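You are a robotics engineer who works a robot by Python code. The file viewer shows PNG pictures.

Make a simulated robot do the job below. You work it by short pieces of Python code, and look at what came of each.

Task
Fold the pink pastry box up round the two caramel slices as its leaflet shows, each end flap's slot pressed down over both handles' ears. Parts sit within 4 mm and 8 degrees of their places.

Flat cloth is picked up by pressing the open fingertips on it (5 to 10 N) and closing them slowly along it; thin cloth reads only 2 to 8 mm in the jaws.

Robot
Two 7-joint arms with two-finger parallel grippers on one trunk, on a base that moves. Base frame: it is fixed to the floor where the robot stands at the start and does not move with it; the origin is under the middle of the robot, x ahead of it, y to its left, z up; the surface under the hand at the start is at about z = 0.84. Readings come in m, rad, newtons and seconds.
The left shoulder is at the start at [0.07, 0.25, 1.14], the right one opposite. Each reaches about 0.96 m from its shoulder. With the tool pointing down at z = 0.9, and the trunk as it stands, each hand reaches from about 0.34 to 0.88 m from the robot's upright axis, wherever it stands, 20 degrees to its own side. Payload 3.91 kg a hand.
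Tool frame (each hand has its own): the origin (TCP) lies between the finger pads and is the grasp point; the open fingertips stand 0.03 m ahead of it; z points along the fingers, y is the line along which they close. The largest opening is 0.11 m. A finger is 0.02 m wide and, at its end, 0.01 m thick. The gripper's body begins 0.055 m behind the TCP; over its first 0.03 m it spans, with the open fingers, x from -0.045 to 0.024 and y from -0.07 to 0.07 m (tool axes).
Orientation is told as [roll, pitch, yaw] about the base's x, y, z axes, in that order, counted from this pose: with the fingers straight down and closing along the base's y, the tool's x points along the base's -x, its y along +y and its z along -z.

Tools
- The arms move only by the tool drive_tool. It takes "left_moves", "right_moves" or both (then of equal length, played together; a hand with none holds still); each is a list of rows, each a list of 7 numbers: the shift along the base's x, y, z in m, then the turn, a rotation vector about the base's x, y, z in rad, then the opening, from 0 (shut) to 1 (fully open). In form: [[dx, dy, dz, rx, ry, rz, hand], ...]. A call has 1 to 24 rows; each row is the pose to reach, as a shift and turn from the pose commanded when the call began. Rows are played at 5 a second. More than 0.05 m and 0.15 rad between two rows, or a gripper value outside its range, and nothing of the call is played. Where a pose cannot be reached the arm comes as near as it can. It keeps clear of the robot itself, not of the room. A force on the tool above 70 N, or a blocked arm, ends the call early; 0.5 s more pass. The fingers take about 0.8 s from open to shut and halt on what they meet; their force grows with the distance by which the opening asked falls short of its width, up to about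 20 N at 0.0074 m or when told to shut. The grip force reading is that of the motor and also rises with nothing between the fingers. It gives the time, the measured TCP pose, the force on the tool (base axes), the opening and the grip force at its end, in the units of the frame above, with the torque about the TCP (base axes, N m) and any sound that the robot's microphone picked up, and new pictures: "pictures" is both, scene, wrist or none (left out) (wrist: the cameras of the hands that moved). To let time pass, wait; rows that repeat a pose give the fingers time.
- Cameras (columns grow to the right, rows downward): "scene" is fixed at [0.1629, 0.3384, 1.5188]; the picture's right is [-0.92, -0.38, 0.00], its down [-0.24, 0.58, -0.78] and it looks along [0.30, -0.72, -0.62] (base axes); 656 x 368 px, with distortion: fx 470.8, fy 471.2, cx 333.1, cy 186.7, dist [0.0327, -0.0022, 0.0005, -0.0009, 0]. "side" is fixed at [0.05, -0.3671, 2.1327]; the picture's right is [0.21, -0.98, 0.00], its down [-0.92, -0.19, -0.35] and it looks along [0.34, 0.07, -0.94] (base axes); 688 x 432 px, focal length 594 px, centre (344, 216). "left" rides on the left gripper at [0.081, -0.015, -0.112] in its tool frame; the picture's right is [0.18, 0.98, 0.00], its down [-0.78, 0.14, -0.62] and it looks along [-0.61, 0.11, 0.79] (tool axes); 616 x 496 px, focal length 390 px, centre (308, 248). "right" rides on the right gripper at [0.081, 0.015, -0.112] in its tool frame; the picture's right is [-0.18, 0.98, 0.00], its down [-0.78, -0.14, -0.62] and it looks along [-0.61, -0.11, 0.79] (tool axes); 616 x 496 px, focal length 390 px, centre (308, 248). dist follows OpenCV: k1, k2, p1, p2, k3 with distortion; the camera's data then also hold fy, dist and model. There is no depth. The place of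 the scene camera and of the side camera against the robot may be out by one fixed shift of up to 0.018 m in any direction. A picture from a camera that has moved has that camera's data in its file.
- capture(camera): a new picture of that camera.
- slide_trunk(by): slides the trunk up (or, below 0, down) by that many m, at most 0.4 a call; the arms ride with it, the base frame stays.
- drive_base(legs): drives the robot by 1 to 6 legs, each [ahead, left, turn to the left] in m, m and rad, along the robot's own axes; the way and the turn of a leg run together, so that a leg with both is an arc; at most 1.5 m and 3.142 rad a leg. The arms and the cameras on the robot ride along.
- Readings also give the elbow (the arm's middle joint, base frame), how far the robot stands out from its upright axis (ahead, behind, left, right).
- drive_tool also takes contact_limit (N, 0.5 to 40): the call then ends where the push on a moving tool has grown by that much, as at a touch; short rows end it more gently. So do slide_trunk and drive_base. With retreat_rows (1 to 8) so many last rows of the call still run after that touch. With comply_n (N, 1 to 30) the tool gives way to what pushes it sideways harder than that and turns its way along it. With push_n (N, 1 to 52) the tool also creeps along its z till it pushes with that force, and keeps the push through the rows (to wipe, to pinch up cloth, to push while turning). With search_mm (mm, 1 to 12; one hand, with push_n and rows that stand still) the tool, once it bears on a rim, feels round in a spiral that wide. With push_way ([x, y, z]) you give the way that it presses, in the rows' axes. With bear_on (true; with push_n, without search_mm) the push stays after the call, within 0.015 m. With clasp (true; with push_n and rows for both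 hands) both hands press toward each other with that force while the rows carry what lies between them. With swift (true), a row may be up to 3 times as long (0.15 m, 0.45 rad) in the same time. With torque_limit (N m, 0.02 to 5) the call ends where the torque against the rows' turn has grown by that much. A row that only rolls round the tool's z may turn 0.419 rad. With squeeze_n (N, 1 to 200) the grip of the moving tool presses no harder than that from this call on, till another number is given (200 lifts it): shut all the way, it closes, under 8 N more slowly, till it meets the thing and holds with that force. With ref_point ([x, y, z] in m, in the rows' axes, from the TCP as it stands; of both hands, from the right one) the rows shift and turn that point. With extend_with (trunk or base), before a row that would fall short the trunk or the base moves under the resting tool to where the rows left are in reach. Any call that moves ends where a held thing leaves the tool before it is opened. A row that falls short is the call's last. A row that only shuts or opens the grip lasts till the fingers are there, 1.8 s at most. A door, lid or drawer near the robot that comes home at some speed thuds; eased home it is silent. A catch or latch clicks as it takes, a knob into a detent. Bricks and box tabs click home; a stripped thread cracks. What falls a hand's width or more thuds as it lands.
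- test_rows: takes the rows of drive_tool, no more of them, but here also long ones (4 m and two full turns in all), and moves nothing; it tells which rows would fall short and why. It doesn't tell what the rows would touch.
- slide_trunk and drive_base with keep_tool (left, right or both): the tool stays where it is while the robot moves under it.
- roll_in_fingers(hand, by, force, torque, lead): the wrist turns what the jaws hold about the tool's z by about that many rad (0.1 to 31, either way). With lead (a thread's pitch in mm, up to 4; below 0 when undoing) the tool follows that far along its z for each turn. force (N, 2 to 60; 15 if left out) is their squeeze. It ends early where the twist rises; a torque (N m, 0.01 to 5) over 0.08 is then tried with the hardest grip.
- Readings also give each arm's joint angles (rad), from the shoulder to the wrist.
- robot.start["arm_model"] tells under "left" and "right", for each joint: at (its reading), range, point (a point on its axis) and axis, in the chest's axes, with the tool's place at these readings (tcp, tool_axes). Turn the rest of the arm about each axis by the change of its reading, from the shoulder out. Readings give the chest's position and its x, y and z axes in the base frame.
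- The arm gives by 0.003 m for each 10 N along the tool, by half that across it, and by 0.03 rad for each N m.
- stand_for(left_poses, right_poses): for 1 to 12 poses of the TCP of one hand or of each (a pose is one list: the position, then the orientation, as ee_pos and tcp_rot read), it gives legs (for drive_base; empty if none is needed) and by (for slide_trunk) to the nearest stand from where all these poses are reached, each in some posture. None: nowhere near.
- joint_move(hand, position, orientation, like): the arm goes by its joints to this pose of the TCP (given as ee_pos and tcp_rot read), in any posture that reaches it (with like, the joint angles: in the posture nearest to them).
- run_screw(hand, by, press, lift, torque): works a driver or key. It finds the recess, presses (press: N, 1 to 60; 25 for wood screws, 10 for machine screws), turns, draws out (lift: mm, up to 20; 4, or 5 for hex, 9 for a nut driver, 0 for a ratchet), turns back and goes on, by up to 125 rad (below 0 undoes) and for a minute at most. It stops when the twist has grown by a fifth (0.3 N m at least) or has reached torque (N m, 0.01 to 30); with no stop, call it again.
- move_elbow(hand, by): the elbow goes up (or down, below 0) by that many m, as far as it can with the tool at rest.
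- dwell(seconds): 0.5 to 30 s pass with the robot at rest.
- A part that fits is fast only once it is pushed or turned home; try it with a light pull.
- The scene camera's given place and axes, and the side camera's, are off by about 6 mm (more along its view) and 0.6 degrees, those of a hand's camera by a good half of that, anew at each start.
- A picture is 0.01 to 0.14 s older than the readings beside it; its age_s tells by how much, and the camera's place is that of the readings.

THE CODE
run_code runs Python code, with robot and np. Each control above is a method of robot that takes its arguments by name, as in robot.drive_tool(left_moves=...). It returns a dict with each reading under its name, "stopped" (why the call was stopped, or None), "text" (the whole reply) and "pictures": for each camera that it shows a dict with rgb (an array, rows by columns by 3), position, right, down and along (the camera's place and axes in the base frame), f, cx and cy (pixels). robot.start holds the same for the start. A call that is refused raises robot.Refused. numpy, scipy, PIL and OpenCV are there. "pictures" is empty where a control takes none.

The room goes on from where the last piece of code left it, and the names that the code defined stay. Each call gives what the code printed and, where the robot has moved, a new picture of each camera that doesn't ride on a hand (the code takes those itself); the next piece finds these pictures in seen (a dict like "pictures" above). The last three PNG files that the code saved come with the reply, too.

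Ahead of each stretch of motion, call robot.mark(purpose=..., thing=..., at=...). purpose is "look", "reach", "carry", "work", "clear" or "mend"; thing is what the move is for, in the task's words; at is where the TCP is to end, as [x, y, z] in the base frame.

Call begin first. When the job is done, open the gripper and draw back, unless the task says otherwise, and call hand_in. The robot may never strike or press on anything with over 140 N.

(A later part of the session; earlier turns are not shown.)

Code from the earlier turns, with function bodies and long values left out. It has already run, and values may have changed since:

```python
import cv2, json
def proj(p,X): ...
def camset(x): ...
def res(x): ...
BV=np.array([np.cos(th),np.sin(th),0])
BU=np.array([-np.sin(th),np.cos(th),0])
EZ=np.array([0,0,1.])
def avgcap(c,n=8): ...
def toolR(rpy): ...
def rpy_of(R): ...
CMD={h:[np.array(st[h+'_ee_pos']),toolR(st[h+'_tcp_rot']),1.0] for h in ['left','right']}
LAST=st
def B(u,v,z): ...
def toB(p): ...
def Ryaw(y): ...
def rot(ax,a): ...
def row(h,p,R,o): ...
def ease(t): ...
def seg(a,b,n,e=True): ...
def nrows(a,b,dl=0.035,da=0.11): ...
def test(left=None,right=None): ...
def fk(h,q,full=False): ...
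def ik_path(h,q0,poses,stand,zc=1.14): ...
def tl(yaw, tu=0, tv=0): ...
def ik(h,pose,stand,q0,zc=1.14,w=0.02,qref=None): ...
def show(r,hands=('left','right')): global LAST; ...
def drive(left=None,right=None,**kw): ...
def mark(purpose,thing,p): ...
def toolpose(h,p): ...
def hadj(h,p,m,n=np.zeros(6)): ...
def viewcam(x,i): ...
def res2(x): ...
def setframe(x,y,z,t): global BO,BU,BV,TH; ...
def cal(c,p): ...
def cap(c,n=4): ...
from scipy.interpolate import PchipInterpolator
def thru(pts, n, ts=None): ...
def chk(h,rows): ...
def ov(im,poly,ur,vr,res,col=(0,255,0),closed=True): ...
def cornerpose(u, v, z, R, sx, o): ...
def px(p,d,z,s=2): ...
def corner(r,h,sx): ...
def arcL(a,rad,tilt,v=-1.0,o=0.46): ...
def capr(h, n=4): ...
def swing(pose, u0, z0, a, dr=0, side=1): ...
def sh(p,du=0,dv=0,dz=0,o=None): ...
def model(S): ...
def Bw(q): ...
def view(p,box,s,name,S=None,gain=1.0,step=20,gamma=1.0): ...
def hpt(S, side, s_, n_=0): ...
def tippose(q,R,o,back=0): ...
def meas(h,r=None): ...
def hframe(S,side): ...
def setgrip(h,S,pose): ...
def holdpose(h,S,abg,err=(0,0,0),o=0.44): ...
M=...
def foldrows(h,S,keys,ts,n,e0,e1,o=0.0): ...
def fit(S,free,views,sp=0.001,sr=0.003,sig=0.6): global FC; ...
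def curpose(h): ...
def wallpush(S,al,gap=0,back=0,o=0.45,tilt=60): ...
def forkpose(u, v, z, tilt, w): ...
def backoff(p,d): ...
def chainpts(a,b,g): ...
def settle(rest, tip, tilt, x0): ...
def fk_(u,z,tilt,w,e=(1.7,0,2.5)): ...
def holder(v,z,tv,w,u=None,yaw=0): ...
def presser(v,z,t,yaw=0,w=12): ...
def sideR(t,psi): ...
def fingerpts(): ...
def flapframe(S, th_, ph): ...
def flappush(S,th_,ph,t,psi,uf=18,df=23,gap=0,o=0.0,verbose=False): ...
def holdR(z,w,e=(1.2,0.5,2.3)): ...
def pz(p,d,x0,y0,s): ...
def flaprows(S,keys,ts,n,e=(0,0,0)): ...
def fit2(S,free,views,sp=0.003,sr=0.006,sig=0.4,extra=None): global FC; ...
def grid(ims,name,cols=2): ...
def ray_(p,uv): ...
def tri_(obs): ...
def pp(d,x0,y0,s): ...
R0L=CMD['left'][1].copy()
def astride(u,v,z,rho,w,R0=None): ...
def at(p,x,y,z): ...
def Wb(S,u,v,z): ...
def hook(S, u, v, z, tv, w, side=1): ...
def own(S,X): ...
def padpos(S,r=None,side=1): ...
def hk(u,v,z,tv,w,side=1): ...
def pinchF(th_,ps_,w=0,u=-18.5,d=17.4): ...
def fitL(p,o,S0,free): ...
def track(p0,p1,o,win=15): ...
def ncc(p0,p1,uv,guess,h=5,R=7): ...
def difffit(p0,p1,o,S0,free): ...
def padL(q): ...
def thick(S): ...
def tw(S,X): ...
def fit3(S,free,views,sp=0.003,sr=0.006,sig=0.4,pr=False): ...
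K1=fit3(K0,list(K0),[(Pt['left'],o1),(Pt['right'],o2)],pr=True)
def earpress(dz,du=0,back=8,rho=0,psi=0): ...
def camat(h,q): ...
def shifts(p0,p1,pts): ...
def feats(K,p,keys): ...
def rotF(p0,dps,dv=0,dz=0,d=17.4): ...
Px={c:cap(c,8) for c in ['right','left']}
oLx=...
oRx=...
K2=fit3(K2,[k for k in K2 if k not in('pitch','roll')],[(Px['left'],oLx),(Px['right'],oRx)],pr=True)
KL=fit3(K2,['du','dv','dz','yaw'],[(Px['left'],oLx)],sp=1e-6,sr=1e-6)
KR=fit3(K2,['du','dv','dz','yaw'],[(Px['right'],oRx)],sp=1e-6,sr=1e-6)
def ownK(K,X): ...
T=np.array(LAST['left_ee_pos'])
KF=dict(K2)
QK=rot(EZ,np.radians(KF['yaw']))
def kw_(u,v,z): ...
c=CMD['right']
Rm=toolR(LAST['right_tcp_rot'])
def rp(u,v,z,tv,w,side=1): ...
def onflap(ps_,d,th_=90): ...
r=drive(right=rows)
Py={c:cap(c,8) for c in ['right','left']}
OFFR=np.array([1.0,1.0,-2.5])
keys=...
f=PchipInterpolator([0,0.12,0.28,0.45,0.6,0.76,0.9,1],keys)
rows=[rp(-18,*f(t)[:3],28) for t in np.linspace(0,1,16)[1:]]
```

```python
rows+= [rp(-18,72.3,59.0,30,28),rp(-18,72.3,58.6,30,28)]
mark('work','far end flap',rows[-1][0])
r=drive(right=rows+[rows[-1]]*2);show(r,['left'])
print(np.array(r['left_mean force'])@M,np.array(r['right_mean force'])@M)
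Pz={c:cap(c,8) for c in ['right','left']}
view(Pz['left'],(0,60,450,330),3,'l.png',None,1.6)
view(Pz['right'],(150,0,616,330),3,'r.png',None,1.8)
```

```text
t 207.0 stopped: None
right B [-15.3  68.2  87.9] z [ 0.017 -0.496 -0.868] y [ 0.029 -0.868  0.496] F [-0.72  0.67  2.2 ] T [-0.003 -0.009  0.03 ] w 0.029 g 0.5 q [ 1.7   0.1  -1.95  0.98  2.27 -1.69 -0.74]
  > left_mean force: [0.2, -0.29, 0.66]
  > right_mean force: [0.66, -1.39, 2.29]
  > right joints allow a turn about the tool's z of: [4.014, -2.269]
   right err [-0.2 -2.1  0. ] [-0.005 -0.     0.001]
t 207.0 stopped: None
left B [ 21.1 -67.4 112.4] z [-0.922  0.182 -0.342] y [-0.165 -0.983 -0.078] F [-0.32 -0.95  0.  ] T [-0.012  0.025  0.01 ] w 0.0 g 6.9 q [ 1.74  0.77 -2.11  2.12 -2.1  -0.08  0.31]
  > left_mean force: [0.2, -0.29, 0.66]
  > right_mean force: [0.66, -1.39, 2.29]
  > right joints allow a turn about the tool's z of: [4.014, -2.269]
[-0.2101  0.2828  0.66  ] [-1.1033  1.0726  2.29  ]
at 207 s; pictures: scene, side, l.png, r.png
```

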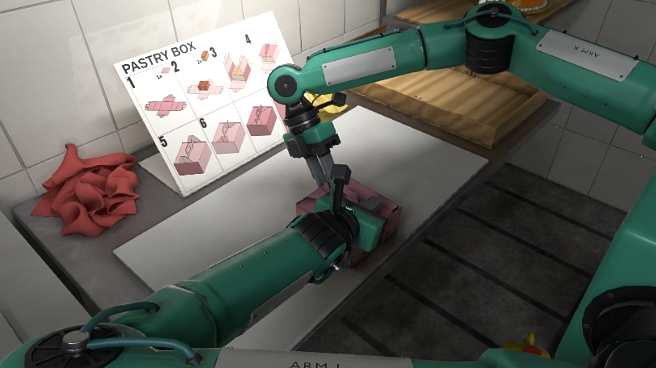

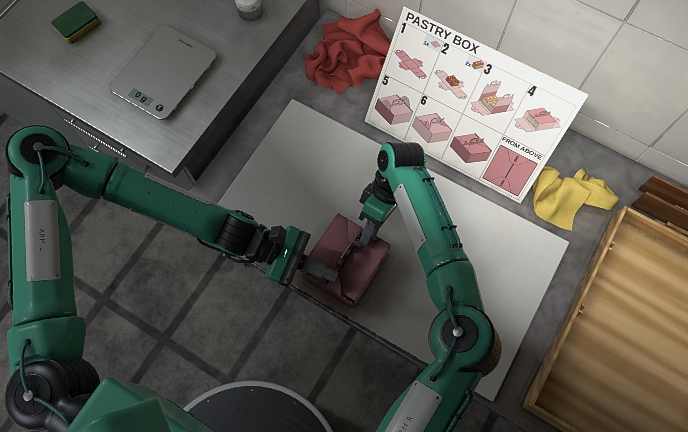

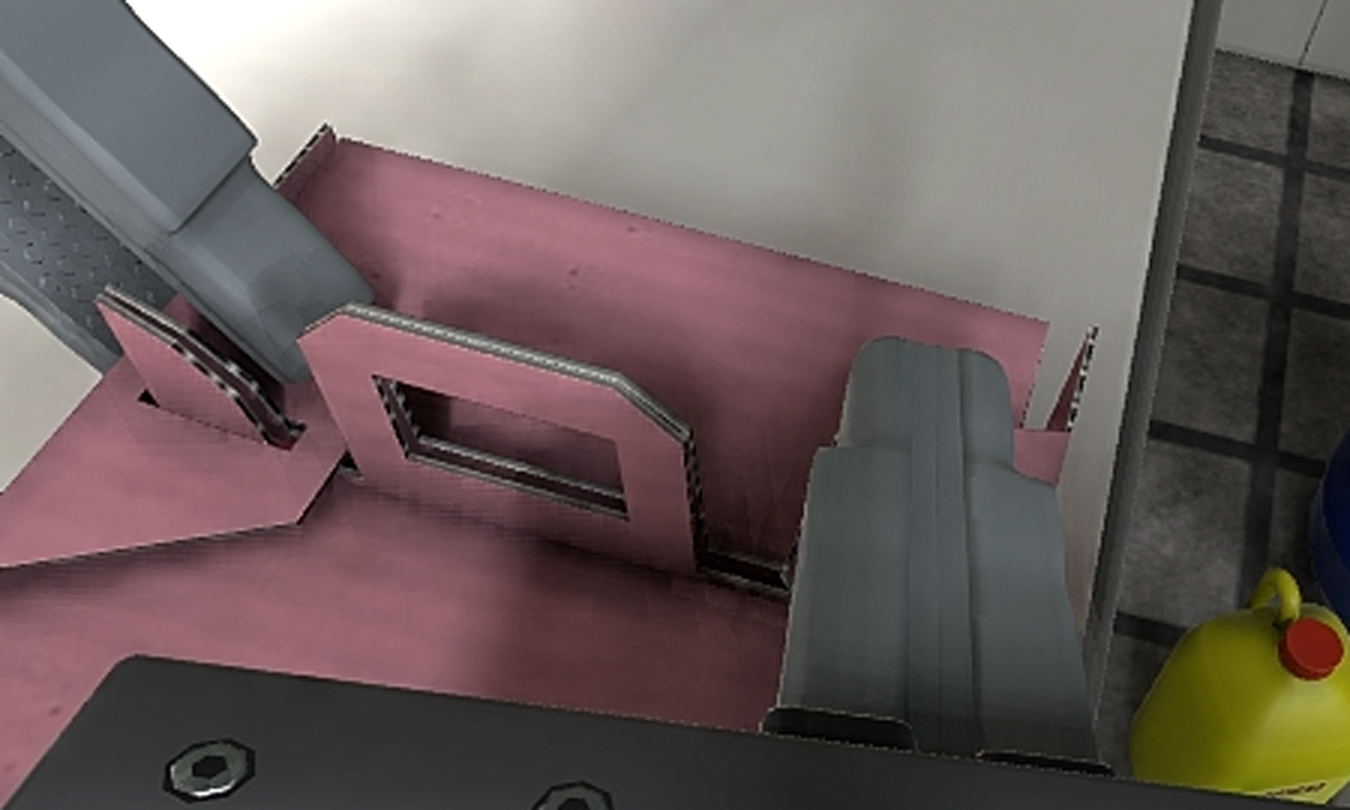

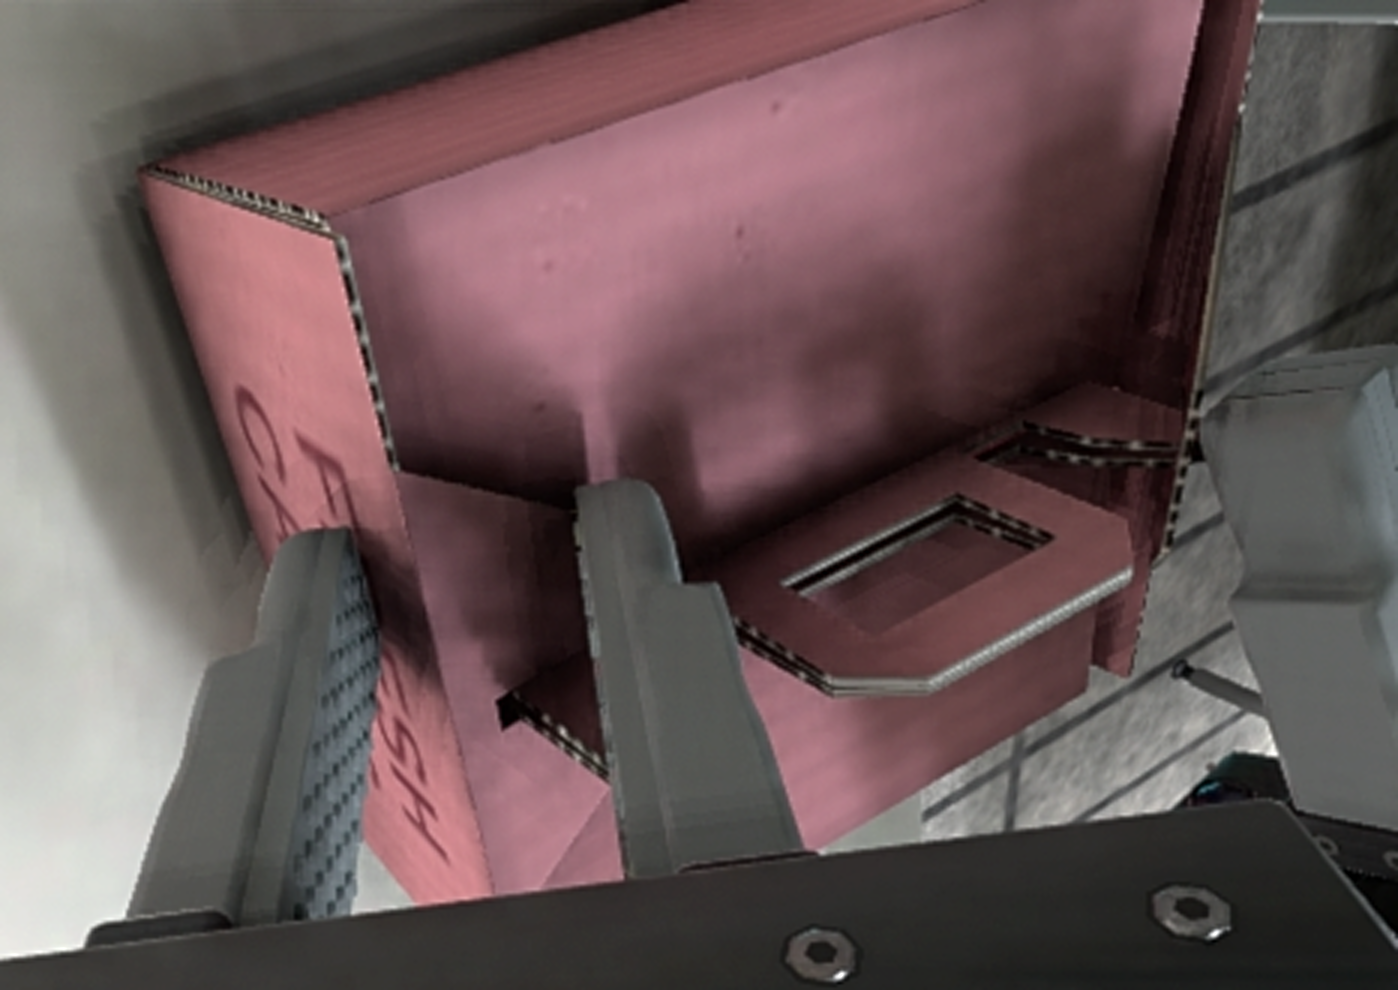

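```python
oLz=pp({('top',1,1,1):(343,313),('top',1,-1,1):(617,386),('ch',1,-1,1):(685,445),('ch',1,1,1):(298,341),('hole0',1,1,1):(408,462),('hole0',1,-1,1):(629,521),('hroot',1,1,1):(366,480),('hroot',1,-1,1):(695,573),('ear',1,1,1):(96,299),('w',-1,1,1):(341,138),('ew',-1,1,0):(327,125),('ft',1,1,1):(299,521),('s1',1,1,1):(290,450),('s1',-1,1,1):(307,424),('s0',1,1,1):(136,399),('w',-1,-1,1):(1049,322),('ew',-1,-1,0):(1097,328),('fb',-1,-1,1):(1069,432)},0,60,3)
oRz=pp({('ew',-1,1,0):(341,238),('w',-1,1,1):(327,217),('fb',-1,1,1):(397,471),('s0',-1,1,1):(497,700),('s0',1,1,1):(502,729),('hole0',-1,1,1):(781,586),('hole0',-1,-1,1):(958,494),('ch',-1,-1,1):(1128,519),('top',-1,-1,1):(1131,568),('top',-1,1,1):(930,680),('ch',-1,1,1):(831,679),('hroot',-1,-1,1):(975,458),('ein',-1,-1,1):(1024,423),('ft',-1,-1,0):(1196,408),('ft',1,-1,0):(1169,556),('fb',-1,-1,0):(1243,110),('w',1,-1,1):(1088,692),('ew',1,-1,0):(1131,678)},150,0,3)
K3=dict(K2);K3.update(fN=142,eN=84,fF=183,eF=90)
K3=fit3(K3,[k for k in K3 if k not in('pitch','roll')],[(Pz['left'],oLz),(Pz['right'],oRz)],pr=True)
KL=fit3(K3,['du','dv','dz','yaw'],[(Pz['left'],oLz)],sp=1e-6,sr=1e-6)
c=CMD['left'];Rm=toolR(LAST['left_tcp_rot']);T=np.array(LAST['left_ee_pos'])
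print('left lower tip',ownK(KL,T+Rm@np.array([-0.01,0,0.03])).round(1),'cmd',ownK(KL,c[0]+c[1]@np.array([-0.01,0,0.03])).round(1))
Rm=toolR(LAST['right_tcp_rot']);T=np.array(LAST['right_ee_pos'])
print('right pads',[ownK(K3,T+Rm@np.array([0,s*0.0145,0.03])).round(1) for s in (-1,1)])
print({k:v[0].round(1) for k,v in thick(K3).items() if k in [('ft',1,-1),('fb',1,-1),('ear',1,-1),('ear',-1,-1),('s1',1,-1)]})
```

```text
rms 1.34 {'du': '4.5+-2.2', 'dv': '-4.2+-2.1', 'dz': '-1.3+-2.2', 'yaw': '-1.9+-0.2', 'uL': '1.8+-0.2', 'uR': '1.9+-0.1', 'zL': '64.4+-0.3', 'zR': '65.4+-0.2', 'gL': '92.9+-0.4', 'gR': '92.0+-0.3', 'eN': '84.4+-0.2', 'fN': '146.5+-0.4', 'eF': '90.3+-0.1', 'fF': '186.0+-0.6'} [ 0.1 -0.4 -0.4  0.8 -0.4 -0.3 -0.1  0.4  0.4 -0.9 -0.8  0.3]
[(('top', 1, 1, 1), [-1.1, -0.7]), (('hole0', 1, 1, 1), [-0.5, -1.0]), (('w', -1, 1, 1), [0.3, 1.0]), (('ft', 1, 1, 1), [-1.9, -0.2]), (('s1', -1, 1, 1), [1.0, 0.2]), (('w', -1, -1, 1), [-0.6, 1.2]), (('ew', -1, -1, 0), [-0.4, -1.1]), (('hole0', -1, -1, 1), [1.0, 0.5]), (('top', -1, -1, 1), [2.5, -0.3]), (('hroot', -1, -1, 1), [-5.1, -1.2]), (('ft', -1, -1, 0), [1.0, -6.2]), (('ft', 1, -1, 0), [-1.4, 0.2]), (('fb', -1, -1, 0), [0.0, 5.5]), (('w', 1, -1, 1), [-1.2, -0.4])]
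rms 0.72 {'du': '5.1+-0.1', 'dv': '-4.8+-0.1', 'dz': '0.3+-0.2', 'yaw': '-1.7+-0.1'} [-0. -0. -0.  0. -0.  0.]
left lower tip [ -9.9 -56.8  93.2] cmd [-10.5 -56.8  91.8]
right pads [array([-17.5,  70.8,  56.7]), array([-17.5,  45.6,  71.1])]
{('ear', 1, -1): array([  0.3, -60.3,  94.6]), ('ear', -1, -1): array([ -0.8, -60.3,  95.7]), ('fb', 1, -1): array([ 39.9, -79.2,  72.3]), ('ft', 1, -1): array([ 14.1, -46.5,  94. ]), ('s1', 1, -1): array([  2.8, -52. ,  90.3])}
at 207 s; pictures: none, as the robot has not moved
```

```python
OFFL=np.array([-0.6,0,-1.2])
QL=rot(EZ,np.radians(KL['yaw']))
def lp(u,v,z,rho,w,psi=0):
    R0=rot(EZ,np.radians(psi))@R0L;a=np.radians(rho);x,y,zz=R0.T
    R=np.c_[x*np.cos(a)+y*np.sin(a),y*np.cos(a)-x*np.sin(a),zz]
    X=B(KL['du'],KL['dv'],KL['dz']-0.75)+QL@(M@(np.array([u,v,z])+OFFL))/1000
    return [X-R@np.array([-0.010,-w/2000,0.030]),R,w/110]
keys=np.array([(-9.9,-56.8,93.2,5,0,6),(-4,-57.3,98,5,0,5),(9,-60,99,7,6,3),(19,-65,94.5,12,19,0.5),(18.5,-67,87.5,16,26,-1),(18,-62,81,16,26,-1),(17.5,-55,77,16,26,-1),(17.5,-49,75.3,16,26,-1),(17.5,-47.5,73,16,26,-1),(17.5,-47.3,71.3,16,26,-1)])
ts=[0,0.1,0.22,0.35,0.47,0.6,0.72,0.83,0.93,1]
f=PchipInterpolator(ts,keys)
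L=[lp(*f(t)) for t in np.linspace(0,1,19)[1:]]
for q in L: print(ownK(KL,q[0]+q[1]@np.array([-0.01,-q[2]*0.055,0.03])).round(1),ownK(KL,q[0]+q[1]@np.array([-0.01,q[2]*0.055,0.03])).round(1),round(q[2]*110,1))
print(chk('left',L),test(L))
mark('work','near end flap',L[-1][0])
r=drive(left=L+[L[-1]]*2);show(r,['right'])
print(np.array(r['left_mean force'])@M,np.array(r['right_mean force'])@M)
PA={c:cap(c,8) for c in ['right','left']}
view(PA['left'],(0,40,450,310),3,'l.png',None,1.6)
view(PA['right'],(150,0,616,330),3,'r.png',None,1.8)
```

```text
[ -7.7 -57.   95.3] [ -7.7 -57.   95.3] 0.0
[ -3.7 -57.4  97. ] [ -3.7 -57.5  97. ] 0.1
[  2.5 -58.5  97.6] [  2.1 -60.9  97.4] 2.4
[  8.6 -60.1  97.8] [  7.8 -66.1  97.1] 6.2
[ 14.2 -62.3  96.5] [ 13.  -73.6  94.9] 11.6
[ 18.1 -64.5  94.1] [ 17.  -81.8  90.8] 17.6
[ 18.3 -65.9  91.3] [ 17.5 -87.4  86.4] 22.0
[ 18.  -66.9  87.8] [ 17.7 -91.5  81.4] 25.5
[ 17.8 -66.6  84.7] [ 17.6 -91.7  78. ] 26.0
[ 17.6 -64.2  81.8] [ 17.4 -89.4  75.1] 26.0
[ 17.4 -61.5  79.4] [ 17.2 -86.6  72.7] 26.0
[ 17.1 -58.2  77.3] [ 16.9 -83.4  70.6] 26.0
[ 16.9 -54.9  75.8] [ 16.7 -80.   69.1] 26.0
[ 16.9 -51.4  74.9] [ 16.7 -76.5  68.2] 26.0
[ 16.9 -48.9  74. ] [ 16.7 -74.1  67.4] 26.0
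[ 16.9 -47.9  72.8] [ 16.7 -73.   66.1] 26.0
[ 16.9 -47.4  71.5] [ 16.7 -72.6  64.8] 26.0
[ 16.9 -47.3  70.1] [ 16.7 -72.4  63.4] 26.0
[0.007 0.051] every row is in reach
t 211.1 stopped: None
left B [ 49.8 -69.   85.7] z [-0.94   0.066 -0.335] y [ 0.023 -0.967 -0.255] F [0.48 0.47 1.6 ] T [-0.022 -0.035  0.   ] w 0.0254 g 0.4 q [ 1.88  0.72 -2.38  2.05 -2.31 -0.36  0.29]
  > left_mean force: [-0.08, -0.18, 1.74]
  > right_mean force: [0.71, 0.67, 1.57]
  > left joints allow a turn about the tool's z of: [3.665, -2.793]
   left err [ 1.4 -0.3  0.2] [ 0.002 -0.003 -0.003]
t 211.1 stopped: None
right B [-15.2  68.5  87.6] z [ 0.02  -0.491 -0.871] y [ 0.026 -0.87   0.492] F [1.02 1.13 2.  ] T [-0.006  0.013 -0.02 ] w 0.0289 g 1.4 q [ 1.7   0.1  -1.95  0.99  2.26 -1.68 -0.74]
  > left_mean force: [-0.08, -0.18, 1.74]
  > right_mean force: [0.71, 0.67, 1.57]
  > left joints allow a turn about the tool's z of: [3.665, -2.793]
[-0.1962 -0.0178  1.74  ] [0.863  0.4563 1.57  ]
at 211 s; pictures: scene, side, l.png, r.png
```

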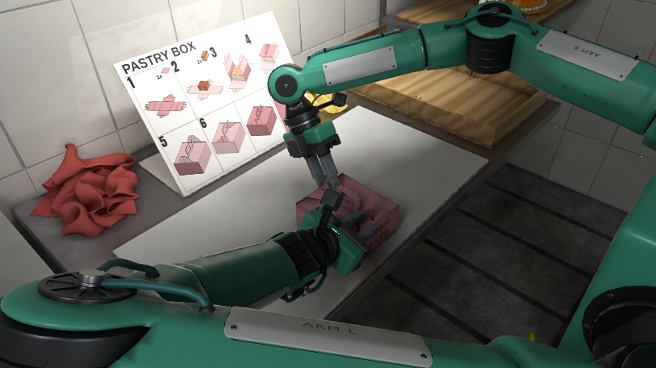

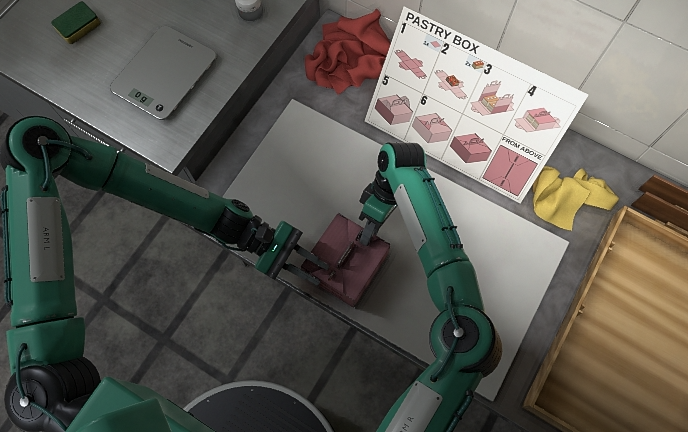

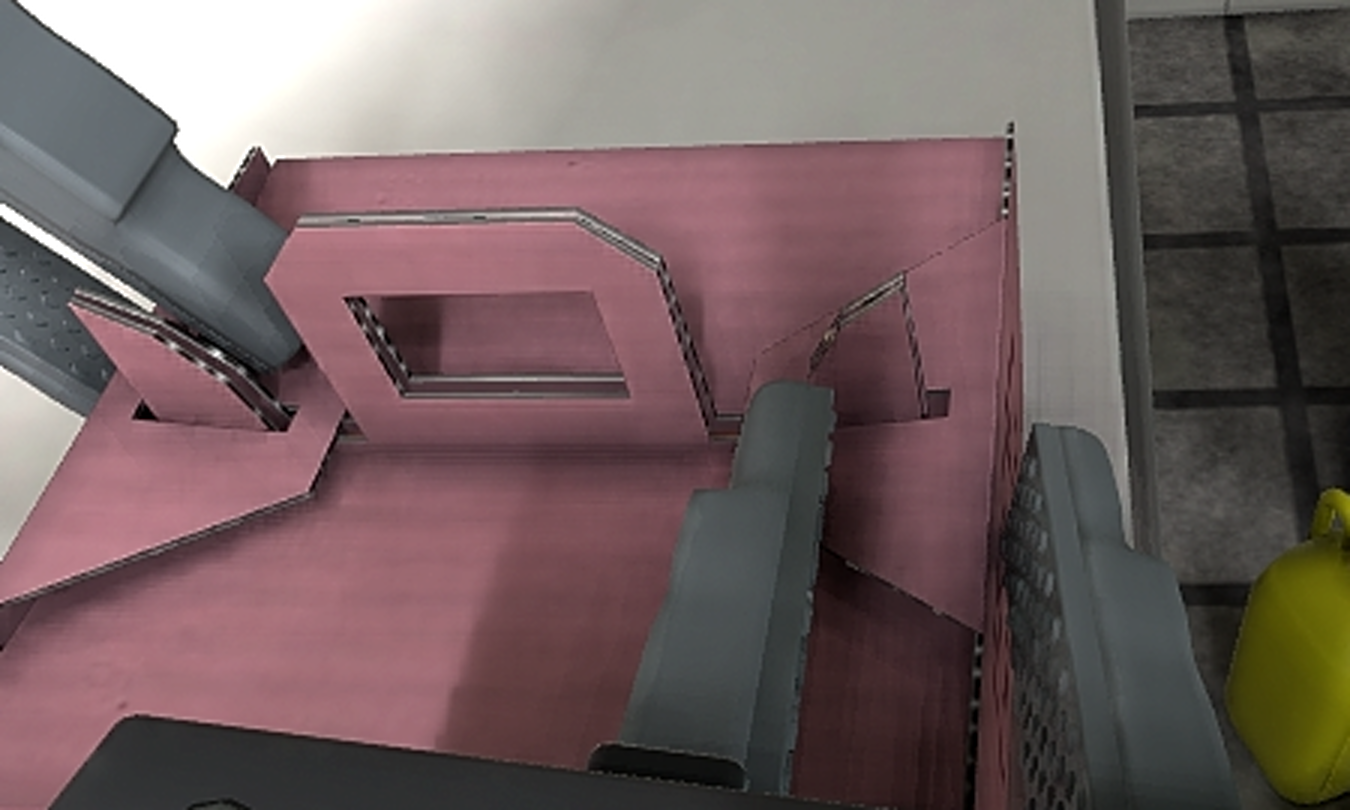

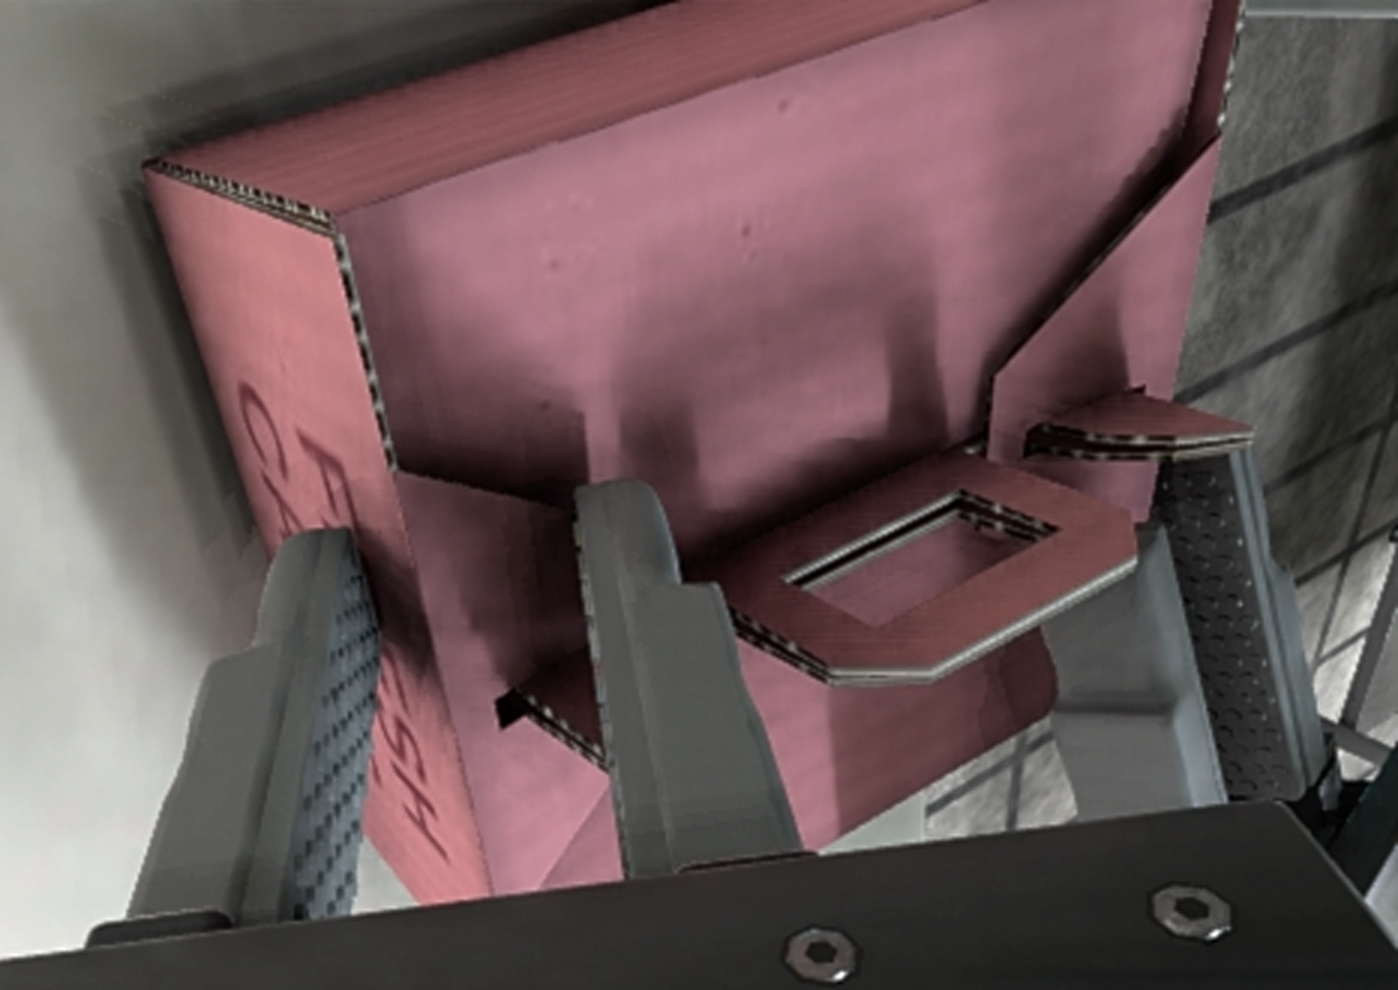

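```python
oLA=pp({('top',1,1,1):(296,228),('top',1,-1,1):(574,221),('ch',1,-1,1):(656,270),('ch',1,1,1):(265,279),('hole0',1,1,1):(403,399),('hole0',1,-1,1):(631,399),('hroot',1,1,1):(370,442),('hroot',1,-1,1):(709,441),('ear',1,1,1):(69,306),('ear',1,-1,1):(901,286),('w',-1,1,1):(273,160),('ew',-1,1,0):(256,147),('ft',1,1,1):(311,489),('s1',1,1,1):(286,432),('s1',-1,1,1):(298,406),('s0',1,1,1):(131,419),('s0',-1,1,1):(140,402),('w',-1,-1,1):(1006,138),('ew',-1,-1,0):(1011,123),('fb',-1,-1,1):(1005,219),('fb',1,-1,1):(980,632),('ft',-1,-1,1):(755,358),('s0',-1,-1,1):(951,389),('s0',1,-1,1):(948,416)},0,40,3)
oRA=pp({('ew',-1,1,0):(340,236),('w',-1,1,1):(331,215),('fb',-1,1,1):(397,470),('s0',-1,1,1):(495,700),('s0',1,1,1):(500,729),('hole0',-1,1,1):(781,581),('hole0',-1,-1,1):(961,490),('ch',-1,-1,1):(1131,511),('top',-1,-1,1):(1137,558),('top',-1,1,1):(934,669),('ch',-1,1,1):(832,670),('ft',-1,-1,1):(994,375),('fb',-1,-1,1):(1221,133),('s1',-1,-1,1):(1029,428),('s1',1,-1,1):(1024,455),('s0',-1,-1,1):(1146,385),('ear',-1,-1,1):(1253,430)},150,0,3)
K4=dict(K3);K4.update(fN=184,eN=90)
FREE=[k for k in K4 if k not in('pitch','roll')]
K4=fit3(K4,FREE,[(PA['left'],oLA),(PA['right'],oRA)],pr=True)
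view(PA['left'],(20,120,130,200),10,'l.png',None,1.6)
view(PA['right'],(460,110,580,190),10,'r.png',None,2.0)
```

```text
rms 0.82 {'du': '3.5+-2.2', 'dv': '-4.3+-2.2', 'dz': '-1.4+-2.2', 'yaw': '-2.0+-0.3', 'uL': '1.3+-0.3', 'uR': '1.7+-0.1', 'zL': '64.2+-0.3', 'zR': '64.9+-0.2', 'gL': '94.5+-0.4', 'gR': '90.6+-0.4', 'eN': '89.7+-0.1', 'fN': '187.0+-0.5', 'eF': '89.8+-0.1', 'fF': '186.1+-0.4'} [-0.4 -0.3  0.2  0.5 -0.5 -0.7  0.4  0.4 -0.2 -0.5  0.1  0.4]
[(('top', 1, 1, 1), [-1.2, -0.5]), (('ch', 1, -1, 1), [0.7, 1.7]), (('ch', 1, 1, 1), [0.4, 1.3]), (('ear', 1, 1, 1), [0.2, -1.2]), (('w', -1, 1, 1), [1.0, 1.6]), (('ew', -1, 1, 0), [-1.5, -0.2]), (('ft', 1, 1, 1), [-2.6, 0.7]), (('s0', -1, 1, 1), [1.3, -2.3]), (('w', -1, -1, 1), [-0.9, 1.2]), (('ft', -1, -1, 1), [0.4, -0.9]), (('s0', 1, 1, 1), [1.3, 0.1]), (('ch', -1, -1, 1), [-1.2, 0.3]), (('top', -1, -1, 1), [1.2, -0.6]), (('ft', -1, -1, 1), [1.1, -0.2]), (('s1', -1, -1, 1), [-1.7, 0.1]), (('s1', 1, -1, 1), [-1.2, 1.2]), (('s0', -1, -1, 1), [-0.3, -1.1])]
at 211 s; pictures: l.png, r.png
```

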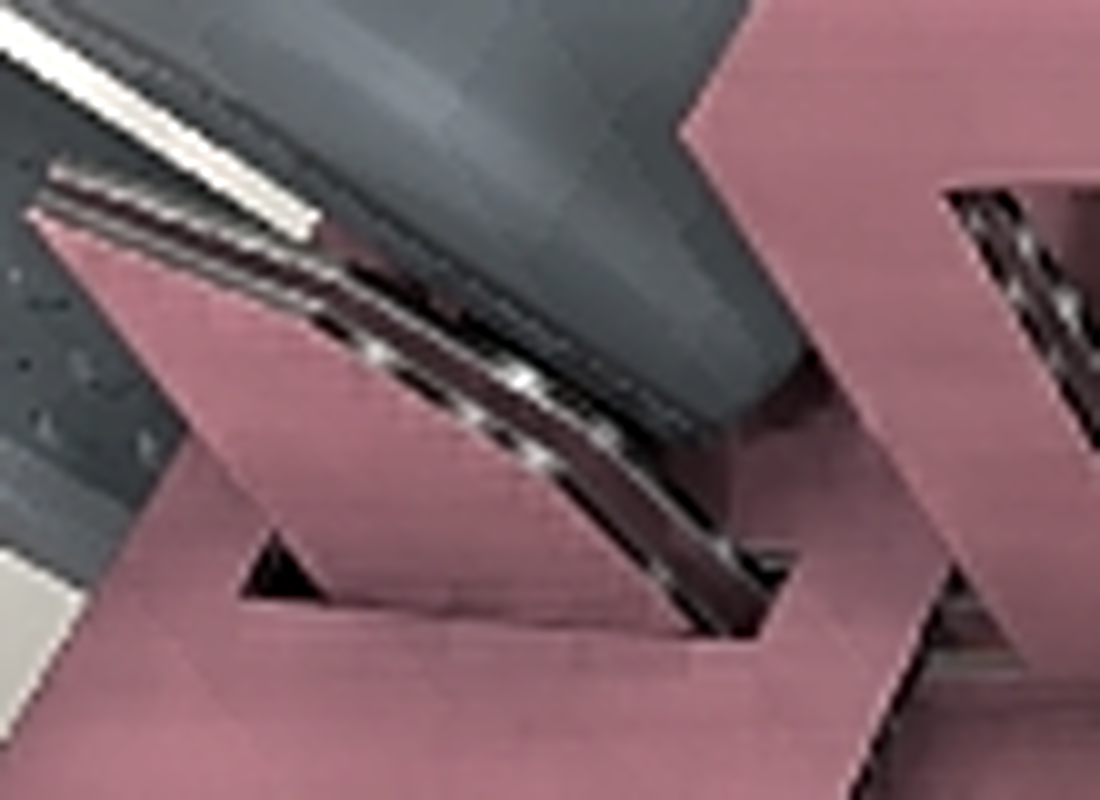

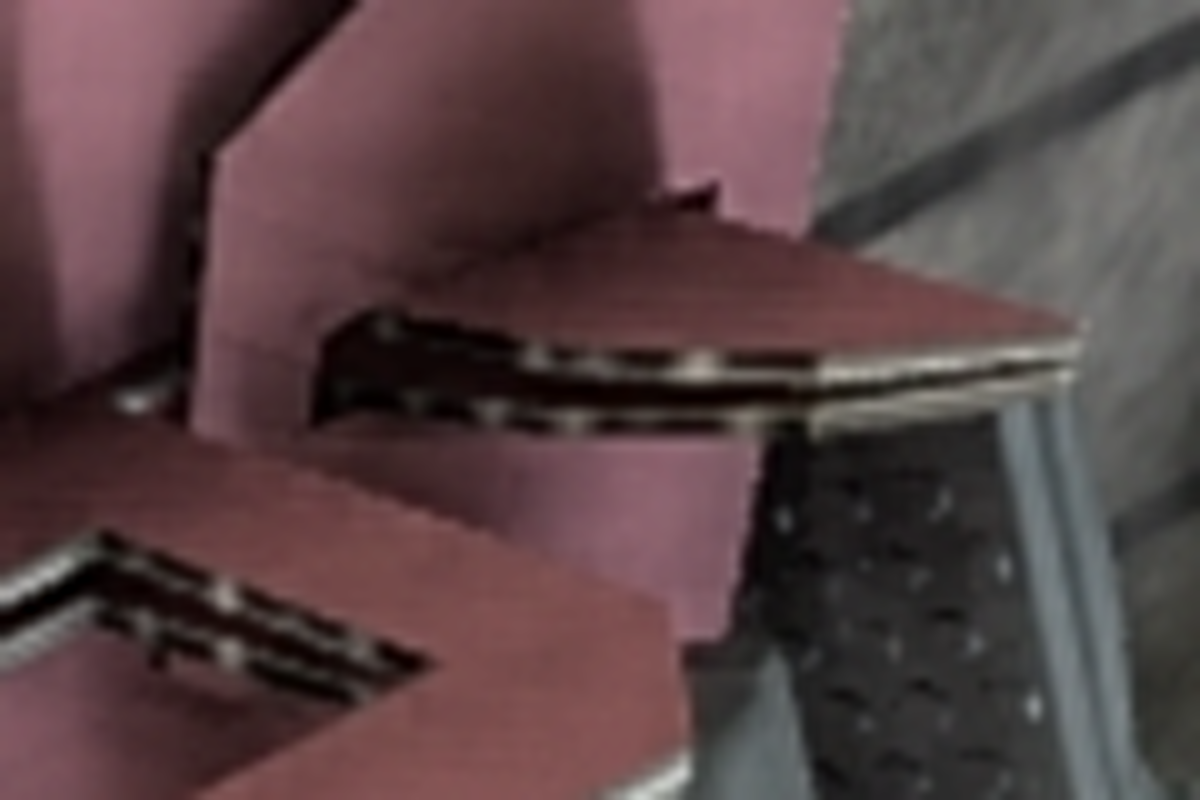

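```python
def rollL(p0,deg,dv=0,dz=0):
    piv=p0[0]+p0[1]@np.array([-0.010,p0[2]*0.055,0.030]);a=np.radians(deg);x,y,zz=p0[1].T
    R=np.c_[x*np.cos(a)+y*np.sin(a),y*np.cos(a)-x*np.sin(a),zz];Q=R@p0[1].T
    return [piv+Q@(p0[0]-piv)+(dv*QK@BV+dz*EZ)/1000,R,p0[2]]
def rollR(p0,deg,dv=0,dz=0):
    piv=p0[0]+p0[1]@np.array([0,-p0[2]*0.055,0.030]);Q=rot(QK@BU,np.radians(deg))
    return [piv+Q@(p0[0]-piv)+(dv*QK@BV+dz*EZ)/1000,Q@p0[1],p0[2]]
pl,pr=CMD['left'],CMD['right'];PL0,PR0=list(pl),list(pr)
ks=[(0.25,0),(0.55,0),(0.85,0.05),(1,0.2),(1,0.5),(1,0.8),(1,1),(1,1),(1,1),(1,1)]
L=[rollL(pl,5.0*a_,2.2*b_) for a_,b_ in ks];Rr=[rollR(pr,4.6*a_,-1.3*b_) for a_,b_ in ks]
for q in (pl,L[-1]): print(ownK(KL,q[0]+q[1]@np.array([-0.01,-q[2]*0.055,0.03])).round(1),ownK(KL,q[0]+q[1]@np.array([-0.01,q[2]*0.055,0.03])).round(1))
for q in (pr,Rr[-1]): print(ownK(KF,q[0]+q[1]@np.array([0,q[2]*0.055,0.03])).round(1),ownK(KF,q[0]+q[1]@np.array([0,-q[2]*0.055,0.03])).round(1))
print(test(L+[rollL(pl,15)],Rr+[rollR(pr,15)]))
mark('work','end flaps',Rr[-1][0])
r=drive(left=L,right=Rr)
print(np.array(r['left_mean force'])@M,np.array(r['right_mean force'])@M)
PB={c:cap(c,8) for c in ['right','left']}
view(PB['left'],(0,40,450,310),3,'l.png',None,1.6)
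view(PB['right'],(150,0,616,330),3,'r.png',None,1.8)
```

```text
[ 16.9 -47.3  70.1] [ 16.7 -72.4  63.4]
[ 16.1 -45.7  72.1] [ 16.7 -70.2  63.4]
[-17.   49.1  70.1] [-17.   73.3  56.1]
[-17.  49.  72.] [-17.   72.   56.1]
every row is in reach
t 213.2 stopped: None
left B [ 49.8 -68.9  86.7] z [-0.938  0.074 -0.338] y [ 0.046 -0.942 -0.334] F [ 1.03 -1.94  2.9 ] T [ 0.028 -0.073 -0.06 ] w 0.0257 g 0.5 q [ 1.87  0.72 -2.36  2.05 -2.34 -0.34  0.23]
right B [-16.3  70.4  89. ] z [ 0.016 -0.559 -0.829] y [ 0.029 -0.829  0.559] F [-0.31  1.27  0.  ] T [-0.009  0.003 -0.02 ] w 0.0282 g 0.5 q [ 1.67  0.07 -1.94  0.9   2.3  -1.77 -0.77]
  > left_mean force: [-1.92, 1.85, 3.05]
  > right_mean force: [1.4, -0.04, 0.2]
  > left joints allow a turn about the tool's z of: [3.665, -2.967]
  > right joints allow a turn about the tool's z of: [4.014, -2.269]
   left err [ 1.8 -1.2  0.4] [ 0.001 -0.     0.006]
   right err [-1.1 -1.2  1.5] [-0.011 -0.003  0.002]
[ 1.1329 -2.4136  3.05  ] [0.4131 1.3383 0.2   ]
at 213 s; pictures: scene, side, l.png, r.png
```

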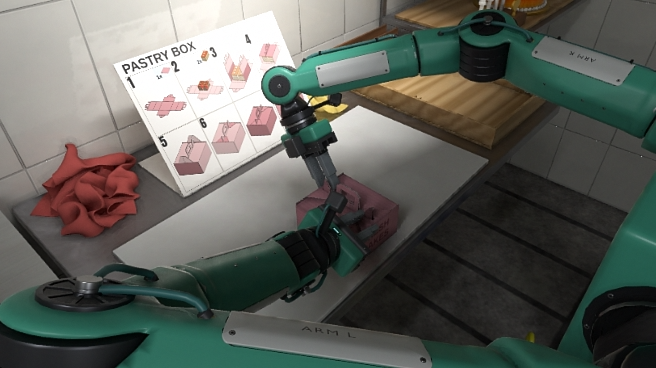

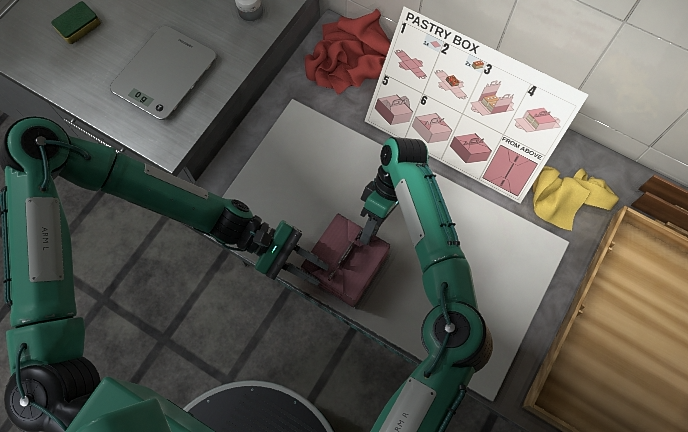

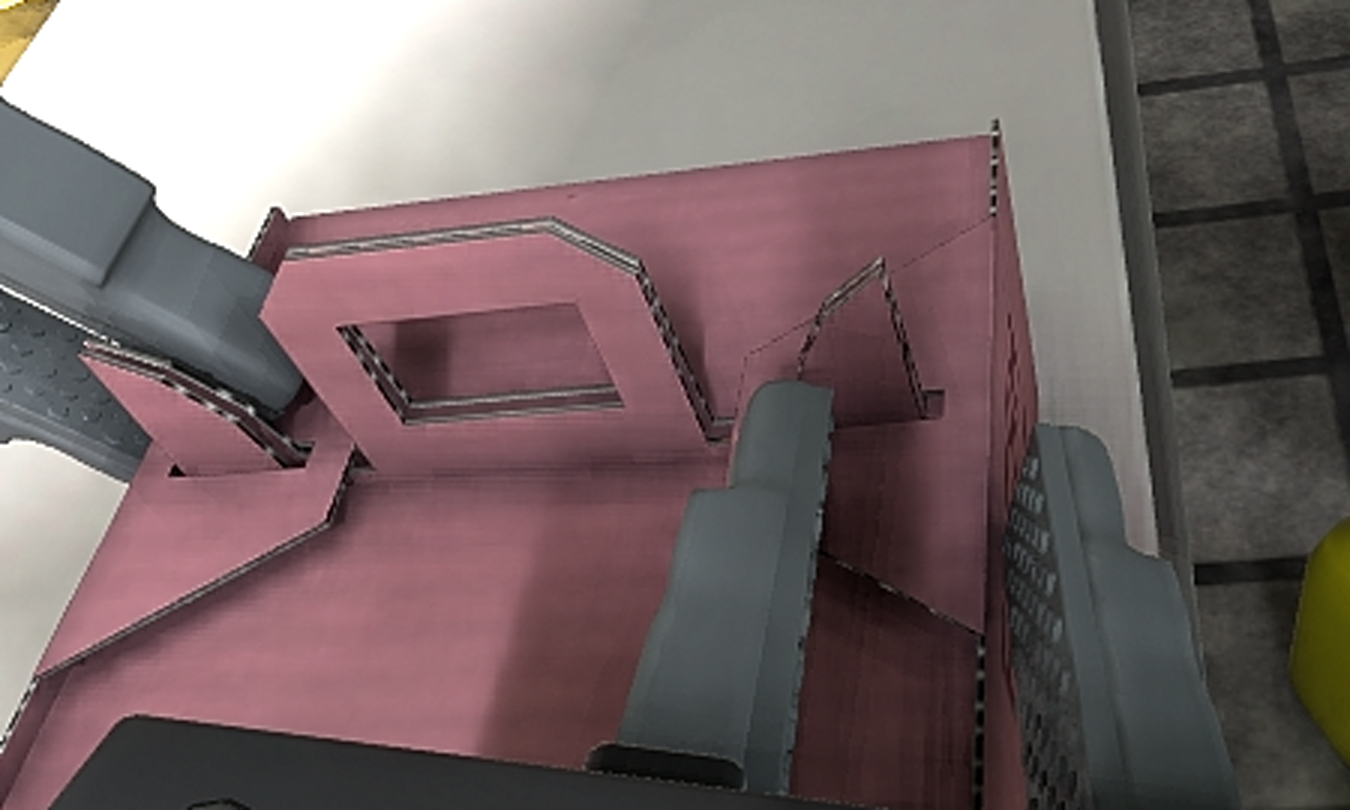

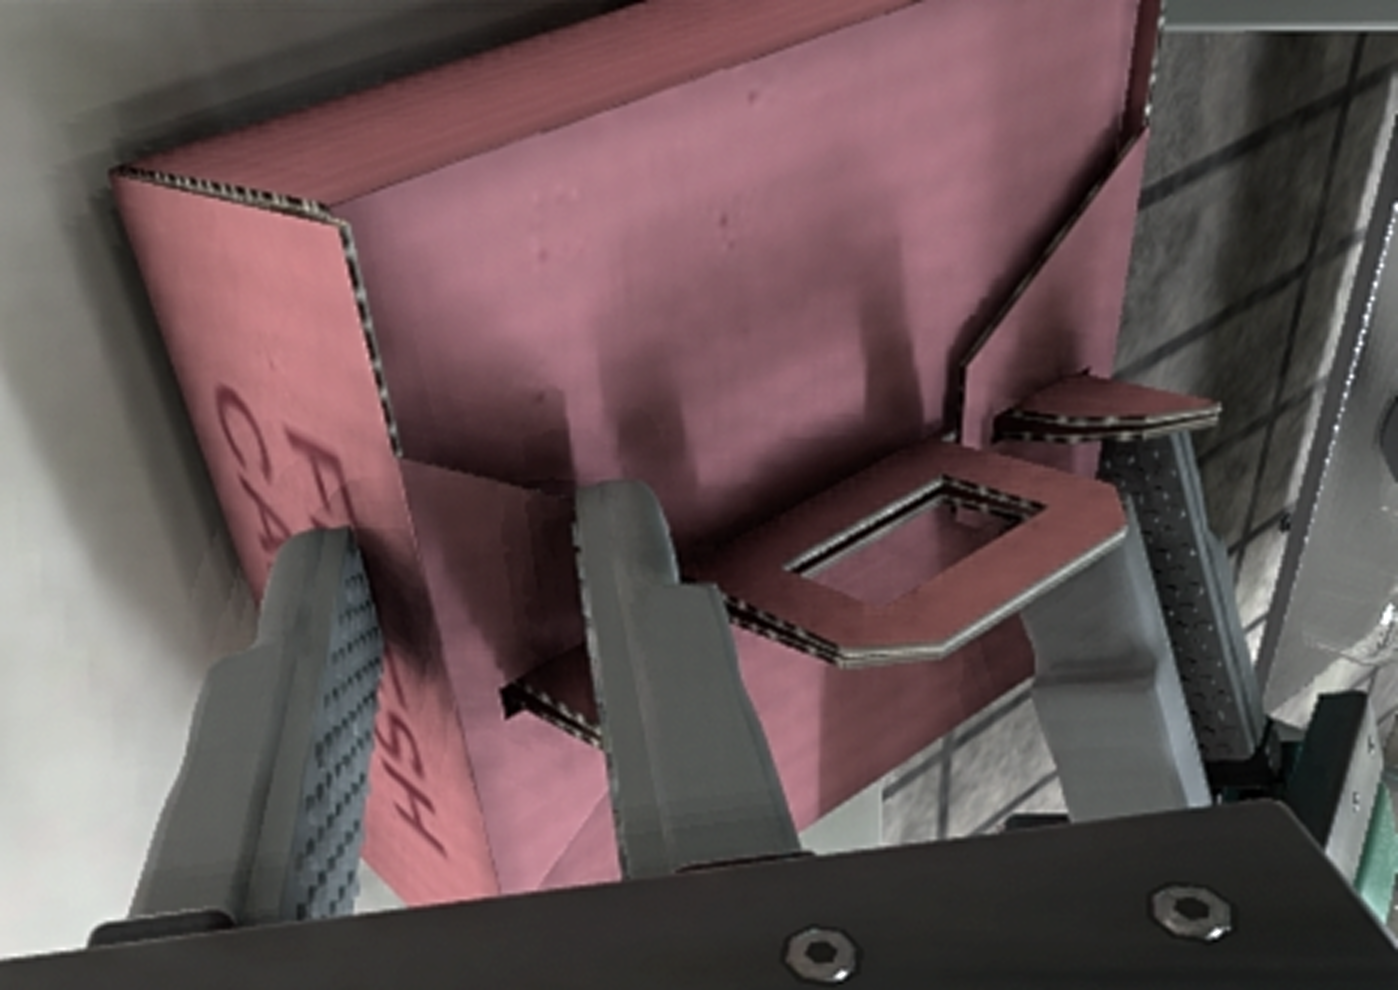

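```python
def camR(p): return np.array([p['right'],p['down'],p['along']],float)
def camK(p): return np.array([[p['f'],0,p['cx']],[0,p['f'],p['cy']],[0,0,1.]])
def retrack(p0,o,K,p1,thr=0.75):
    m=thick(K);out={}
    for k,uv in o.items():
        X=tw(K,m[k[:3]][0]);g=uv+proj(p1,X)-proj(p0,X)
        if not(12<g[0]<604 and 12<g[1]<480 and uv[0]>6 and uv[1]>6): continue
        # local affine from a level plane through the point
        A0=np.array([proj(p0,X+d*0.002)-proj(p0,X) for d in (camR(p0)[0],camR(p0)[1])]).T;A1=np.array([proj(p1,X+d*0.002)-proj(p1,X) for d in (camR(p0)[0],camR(p0)[1])]).T
        A=A1@np.linalg.inv(A0);w=cv2.warpAffine(p0['rgb'],np.c_[A,g-A@uv],(616,496),flags=cv2.INTER_CUBIC)
        q,v=ncc({'rgb':w},p1,g,g,h=5,R=6)
        if v>thr: out[k]=q
    return out
def refit(P0,oL,oR,K,P1,pr=False):
    a=retrack(P0['left'],oL,K,P1['left']);b=retrack(P0['right'],oR,K,P1['right']);print(len(a),len(oL),len(b),len(oR))
    return fit3(K,FREE,[(P1['left'],a),(P1['right'],b)],pr=pr),a,b
K5,oLB,oRB=refit(PA,oLA,oRA,K4,PB,True)
```

```text
16 24 14 17
rms 0.93 {'du': '4.3+-2.2', 'dv': '-4.7+-2.2', 'dz': '-1.3+-2.2', 'yaw': '-2.0+-0.3', 'uL': '0.7+-0.4', 'uR': '2.2+-0.3', 'zL': '66.7+-0.4', 'zR': '68.8+-0.3', 'gL': '93.4+-0.6', 'gR': '90.3+-0.5', 'eN': '89.5+-0.3', 'fN': '180.7+-0.6', 'eF': '90.6+-0.3', 'fF': '180.8+-0.5'} [-0.2 -0.2 -0.1  0.6 -0.6 -0.5  0.2  0.2  0.1 -0.3  0.4  0.3]
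[(('ch', 1, 1, 1), [-0.6, 1.4]), (('w', -1, 1, 1), [0.5, 1.1]), (('ew', -1, 1, 0), [-1.4, -0.2]), (('ft', 1, 1, 1), [-2.3, 0.9]), (('s0', -1, 1, 1), [1.8, -3.3]), (('ew', -1, -1, 0), [0.8, -0.9]), (('s0', -1, 1, 1), [0.5, -1.0]), (('top', -1, -1, 1), [1.0, -0.2]), (('top', -1, 1, 1), [-0.0, 1.0]), (('ft', -1, -1, 1), [2.7, -0.1]), (('s1', 1, -1, 1), [-1.1, 2.1])]
at 213 s; pictures: none, as the robot has not moved
```

```python
pl,pr=CMD['left'],CMD['right']
ks=[(0,0.4),(0,0.8),(0.08,1),(0.25,1),(0.5,1),(0.78,1),(1,1),(1,1),(1,1),(1,1)]
L=[rollL(pl,10*a_,1.0*b_) for a_,b_ in ks];Rr=[rollR(pr,9*a_,-0.9*b_) for a_,b_ in ks]
mark('clear','end flaps',Rr[-1][0])
r=drive(left=L,right=Rr)
print(np.array(r['left_mean force'])@M,np.array(r['right_mean force'])@M)
PC={c:cap(c,8) for c in ['right','left']}
view(PC['left'],(0,40,450,310),3,'l.png',None,1.6)
view(PC['right'],(150,0,616,330),3,'r.png',None,1.8)
K6,oLC,oRC=refit(PB,oLB,oRB,K5,PC,True)
```

```text
t 215.3 stopped: None
left B [ 49.3 -71.2  87.1] z [-0.938  0.069 -0.339] y [ 0.109 -0.871 -0.479] F [ 0.07 -4.14  1.4 ] T [ 0.085 -0.061 -0.09 ] w 0.0262 g 1.7 q [ 1.85  0.74 -2.33  2.05 -2.4  -0.33  0.11]
right B [-14.8  76.6  87.4] z [ 0.023 -0.68  -0.733] y [ 0.022 -0.733  0.68 ] F [0.08 2.72 0.6 ] T [-0.044 -0.006 -0.04 ] w 0.0284 g 1.4 q [ 1.6  -0.01 -1.94  0.68  2.36 -1.95 -0.85]
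  > left_mean force: [-3.76, 1.44, 1.34]
  > right_mean force: [3.2, -1.66, 0.59]
  > left joints allow a turn about the tool's z of: [3.491, -3.142]
  > right joints allow a turn about the tool's z of: [4.014, -2.094]
   left err [ 2.  -2.  -0.4] [0.004 0.001 0.002]
   right err [0.5 0.8 1.1] [-0.013  0.002  0.003]
[ 0.152  -4.0234  1.34  ] [-0.5407  3.5642  0.59  ]
13 16 11 14
rms 1.44 {'du': '2.9+-2.2', 'dv': '-4.1+-2.2', 'dz': '0.7+-2.2', 'yaw': '-2.5+-0.2', 'uL': '0.5+-0.5', 'uR': '2.4+-0.3', 'zL': '66.4+-0.4', 'zR': '69.4+-0.4', 'gL': '90.6+-1.3', 'gR': '90.2+-0.6', 'eN': '89.3+-0.2', 'fN': '188.4+-0.8', 'eF': '91.1+-0.4', 'fF': '175.8+-2.4'} [-0.2  0.1 -0.3 -0.7 -0.2 -0.2  0.2 -0.1  0.3  0.4  0.3  0.1]
[(('top', 1, 1, 1), [0.2, -5.8]), (('ch', 1, 1, 1), [-0.9, 3.5]), (('ew', -1, 1, 0), [-1.2, 0.0]), (('s0', -1, 1, 1), [1.6, -3.5]), (('ew', -1, -1, 0), [0.4, -1.5]), (('fb', 1, -1, 1), [-0.1, -1.2]), (('s0', -1, -1, 1), [0.3, 2.0]), (('s0', 1, -1, 1), [-0.2, 2.4]), (('s0', -1, 1, 1), [0.4, -1.4]), (('hole0', -1, 1, 1), [-1.5, 0.1]), (('ch', -1, 1, 1), [0.9, -0.5]), (('s1', -1, -1, 1), [0.3, 3.4]), (('s0', -1, -1, 1), [-1.0, 0.5])]
at 215 s; pictures: scene, side, l.png, r.png
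```

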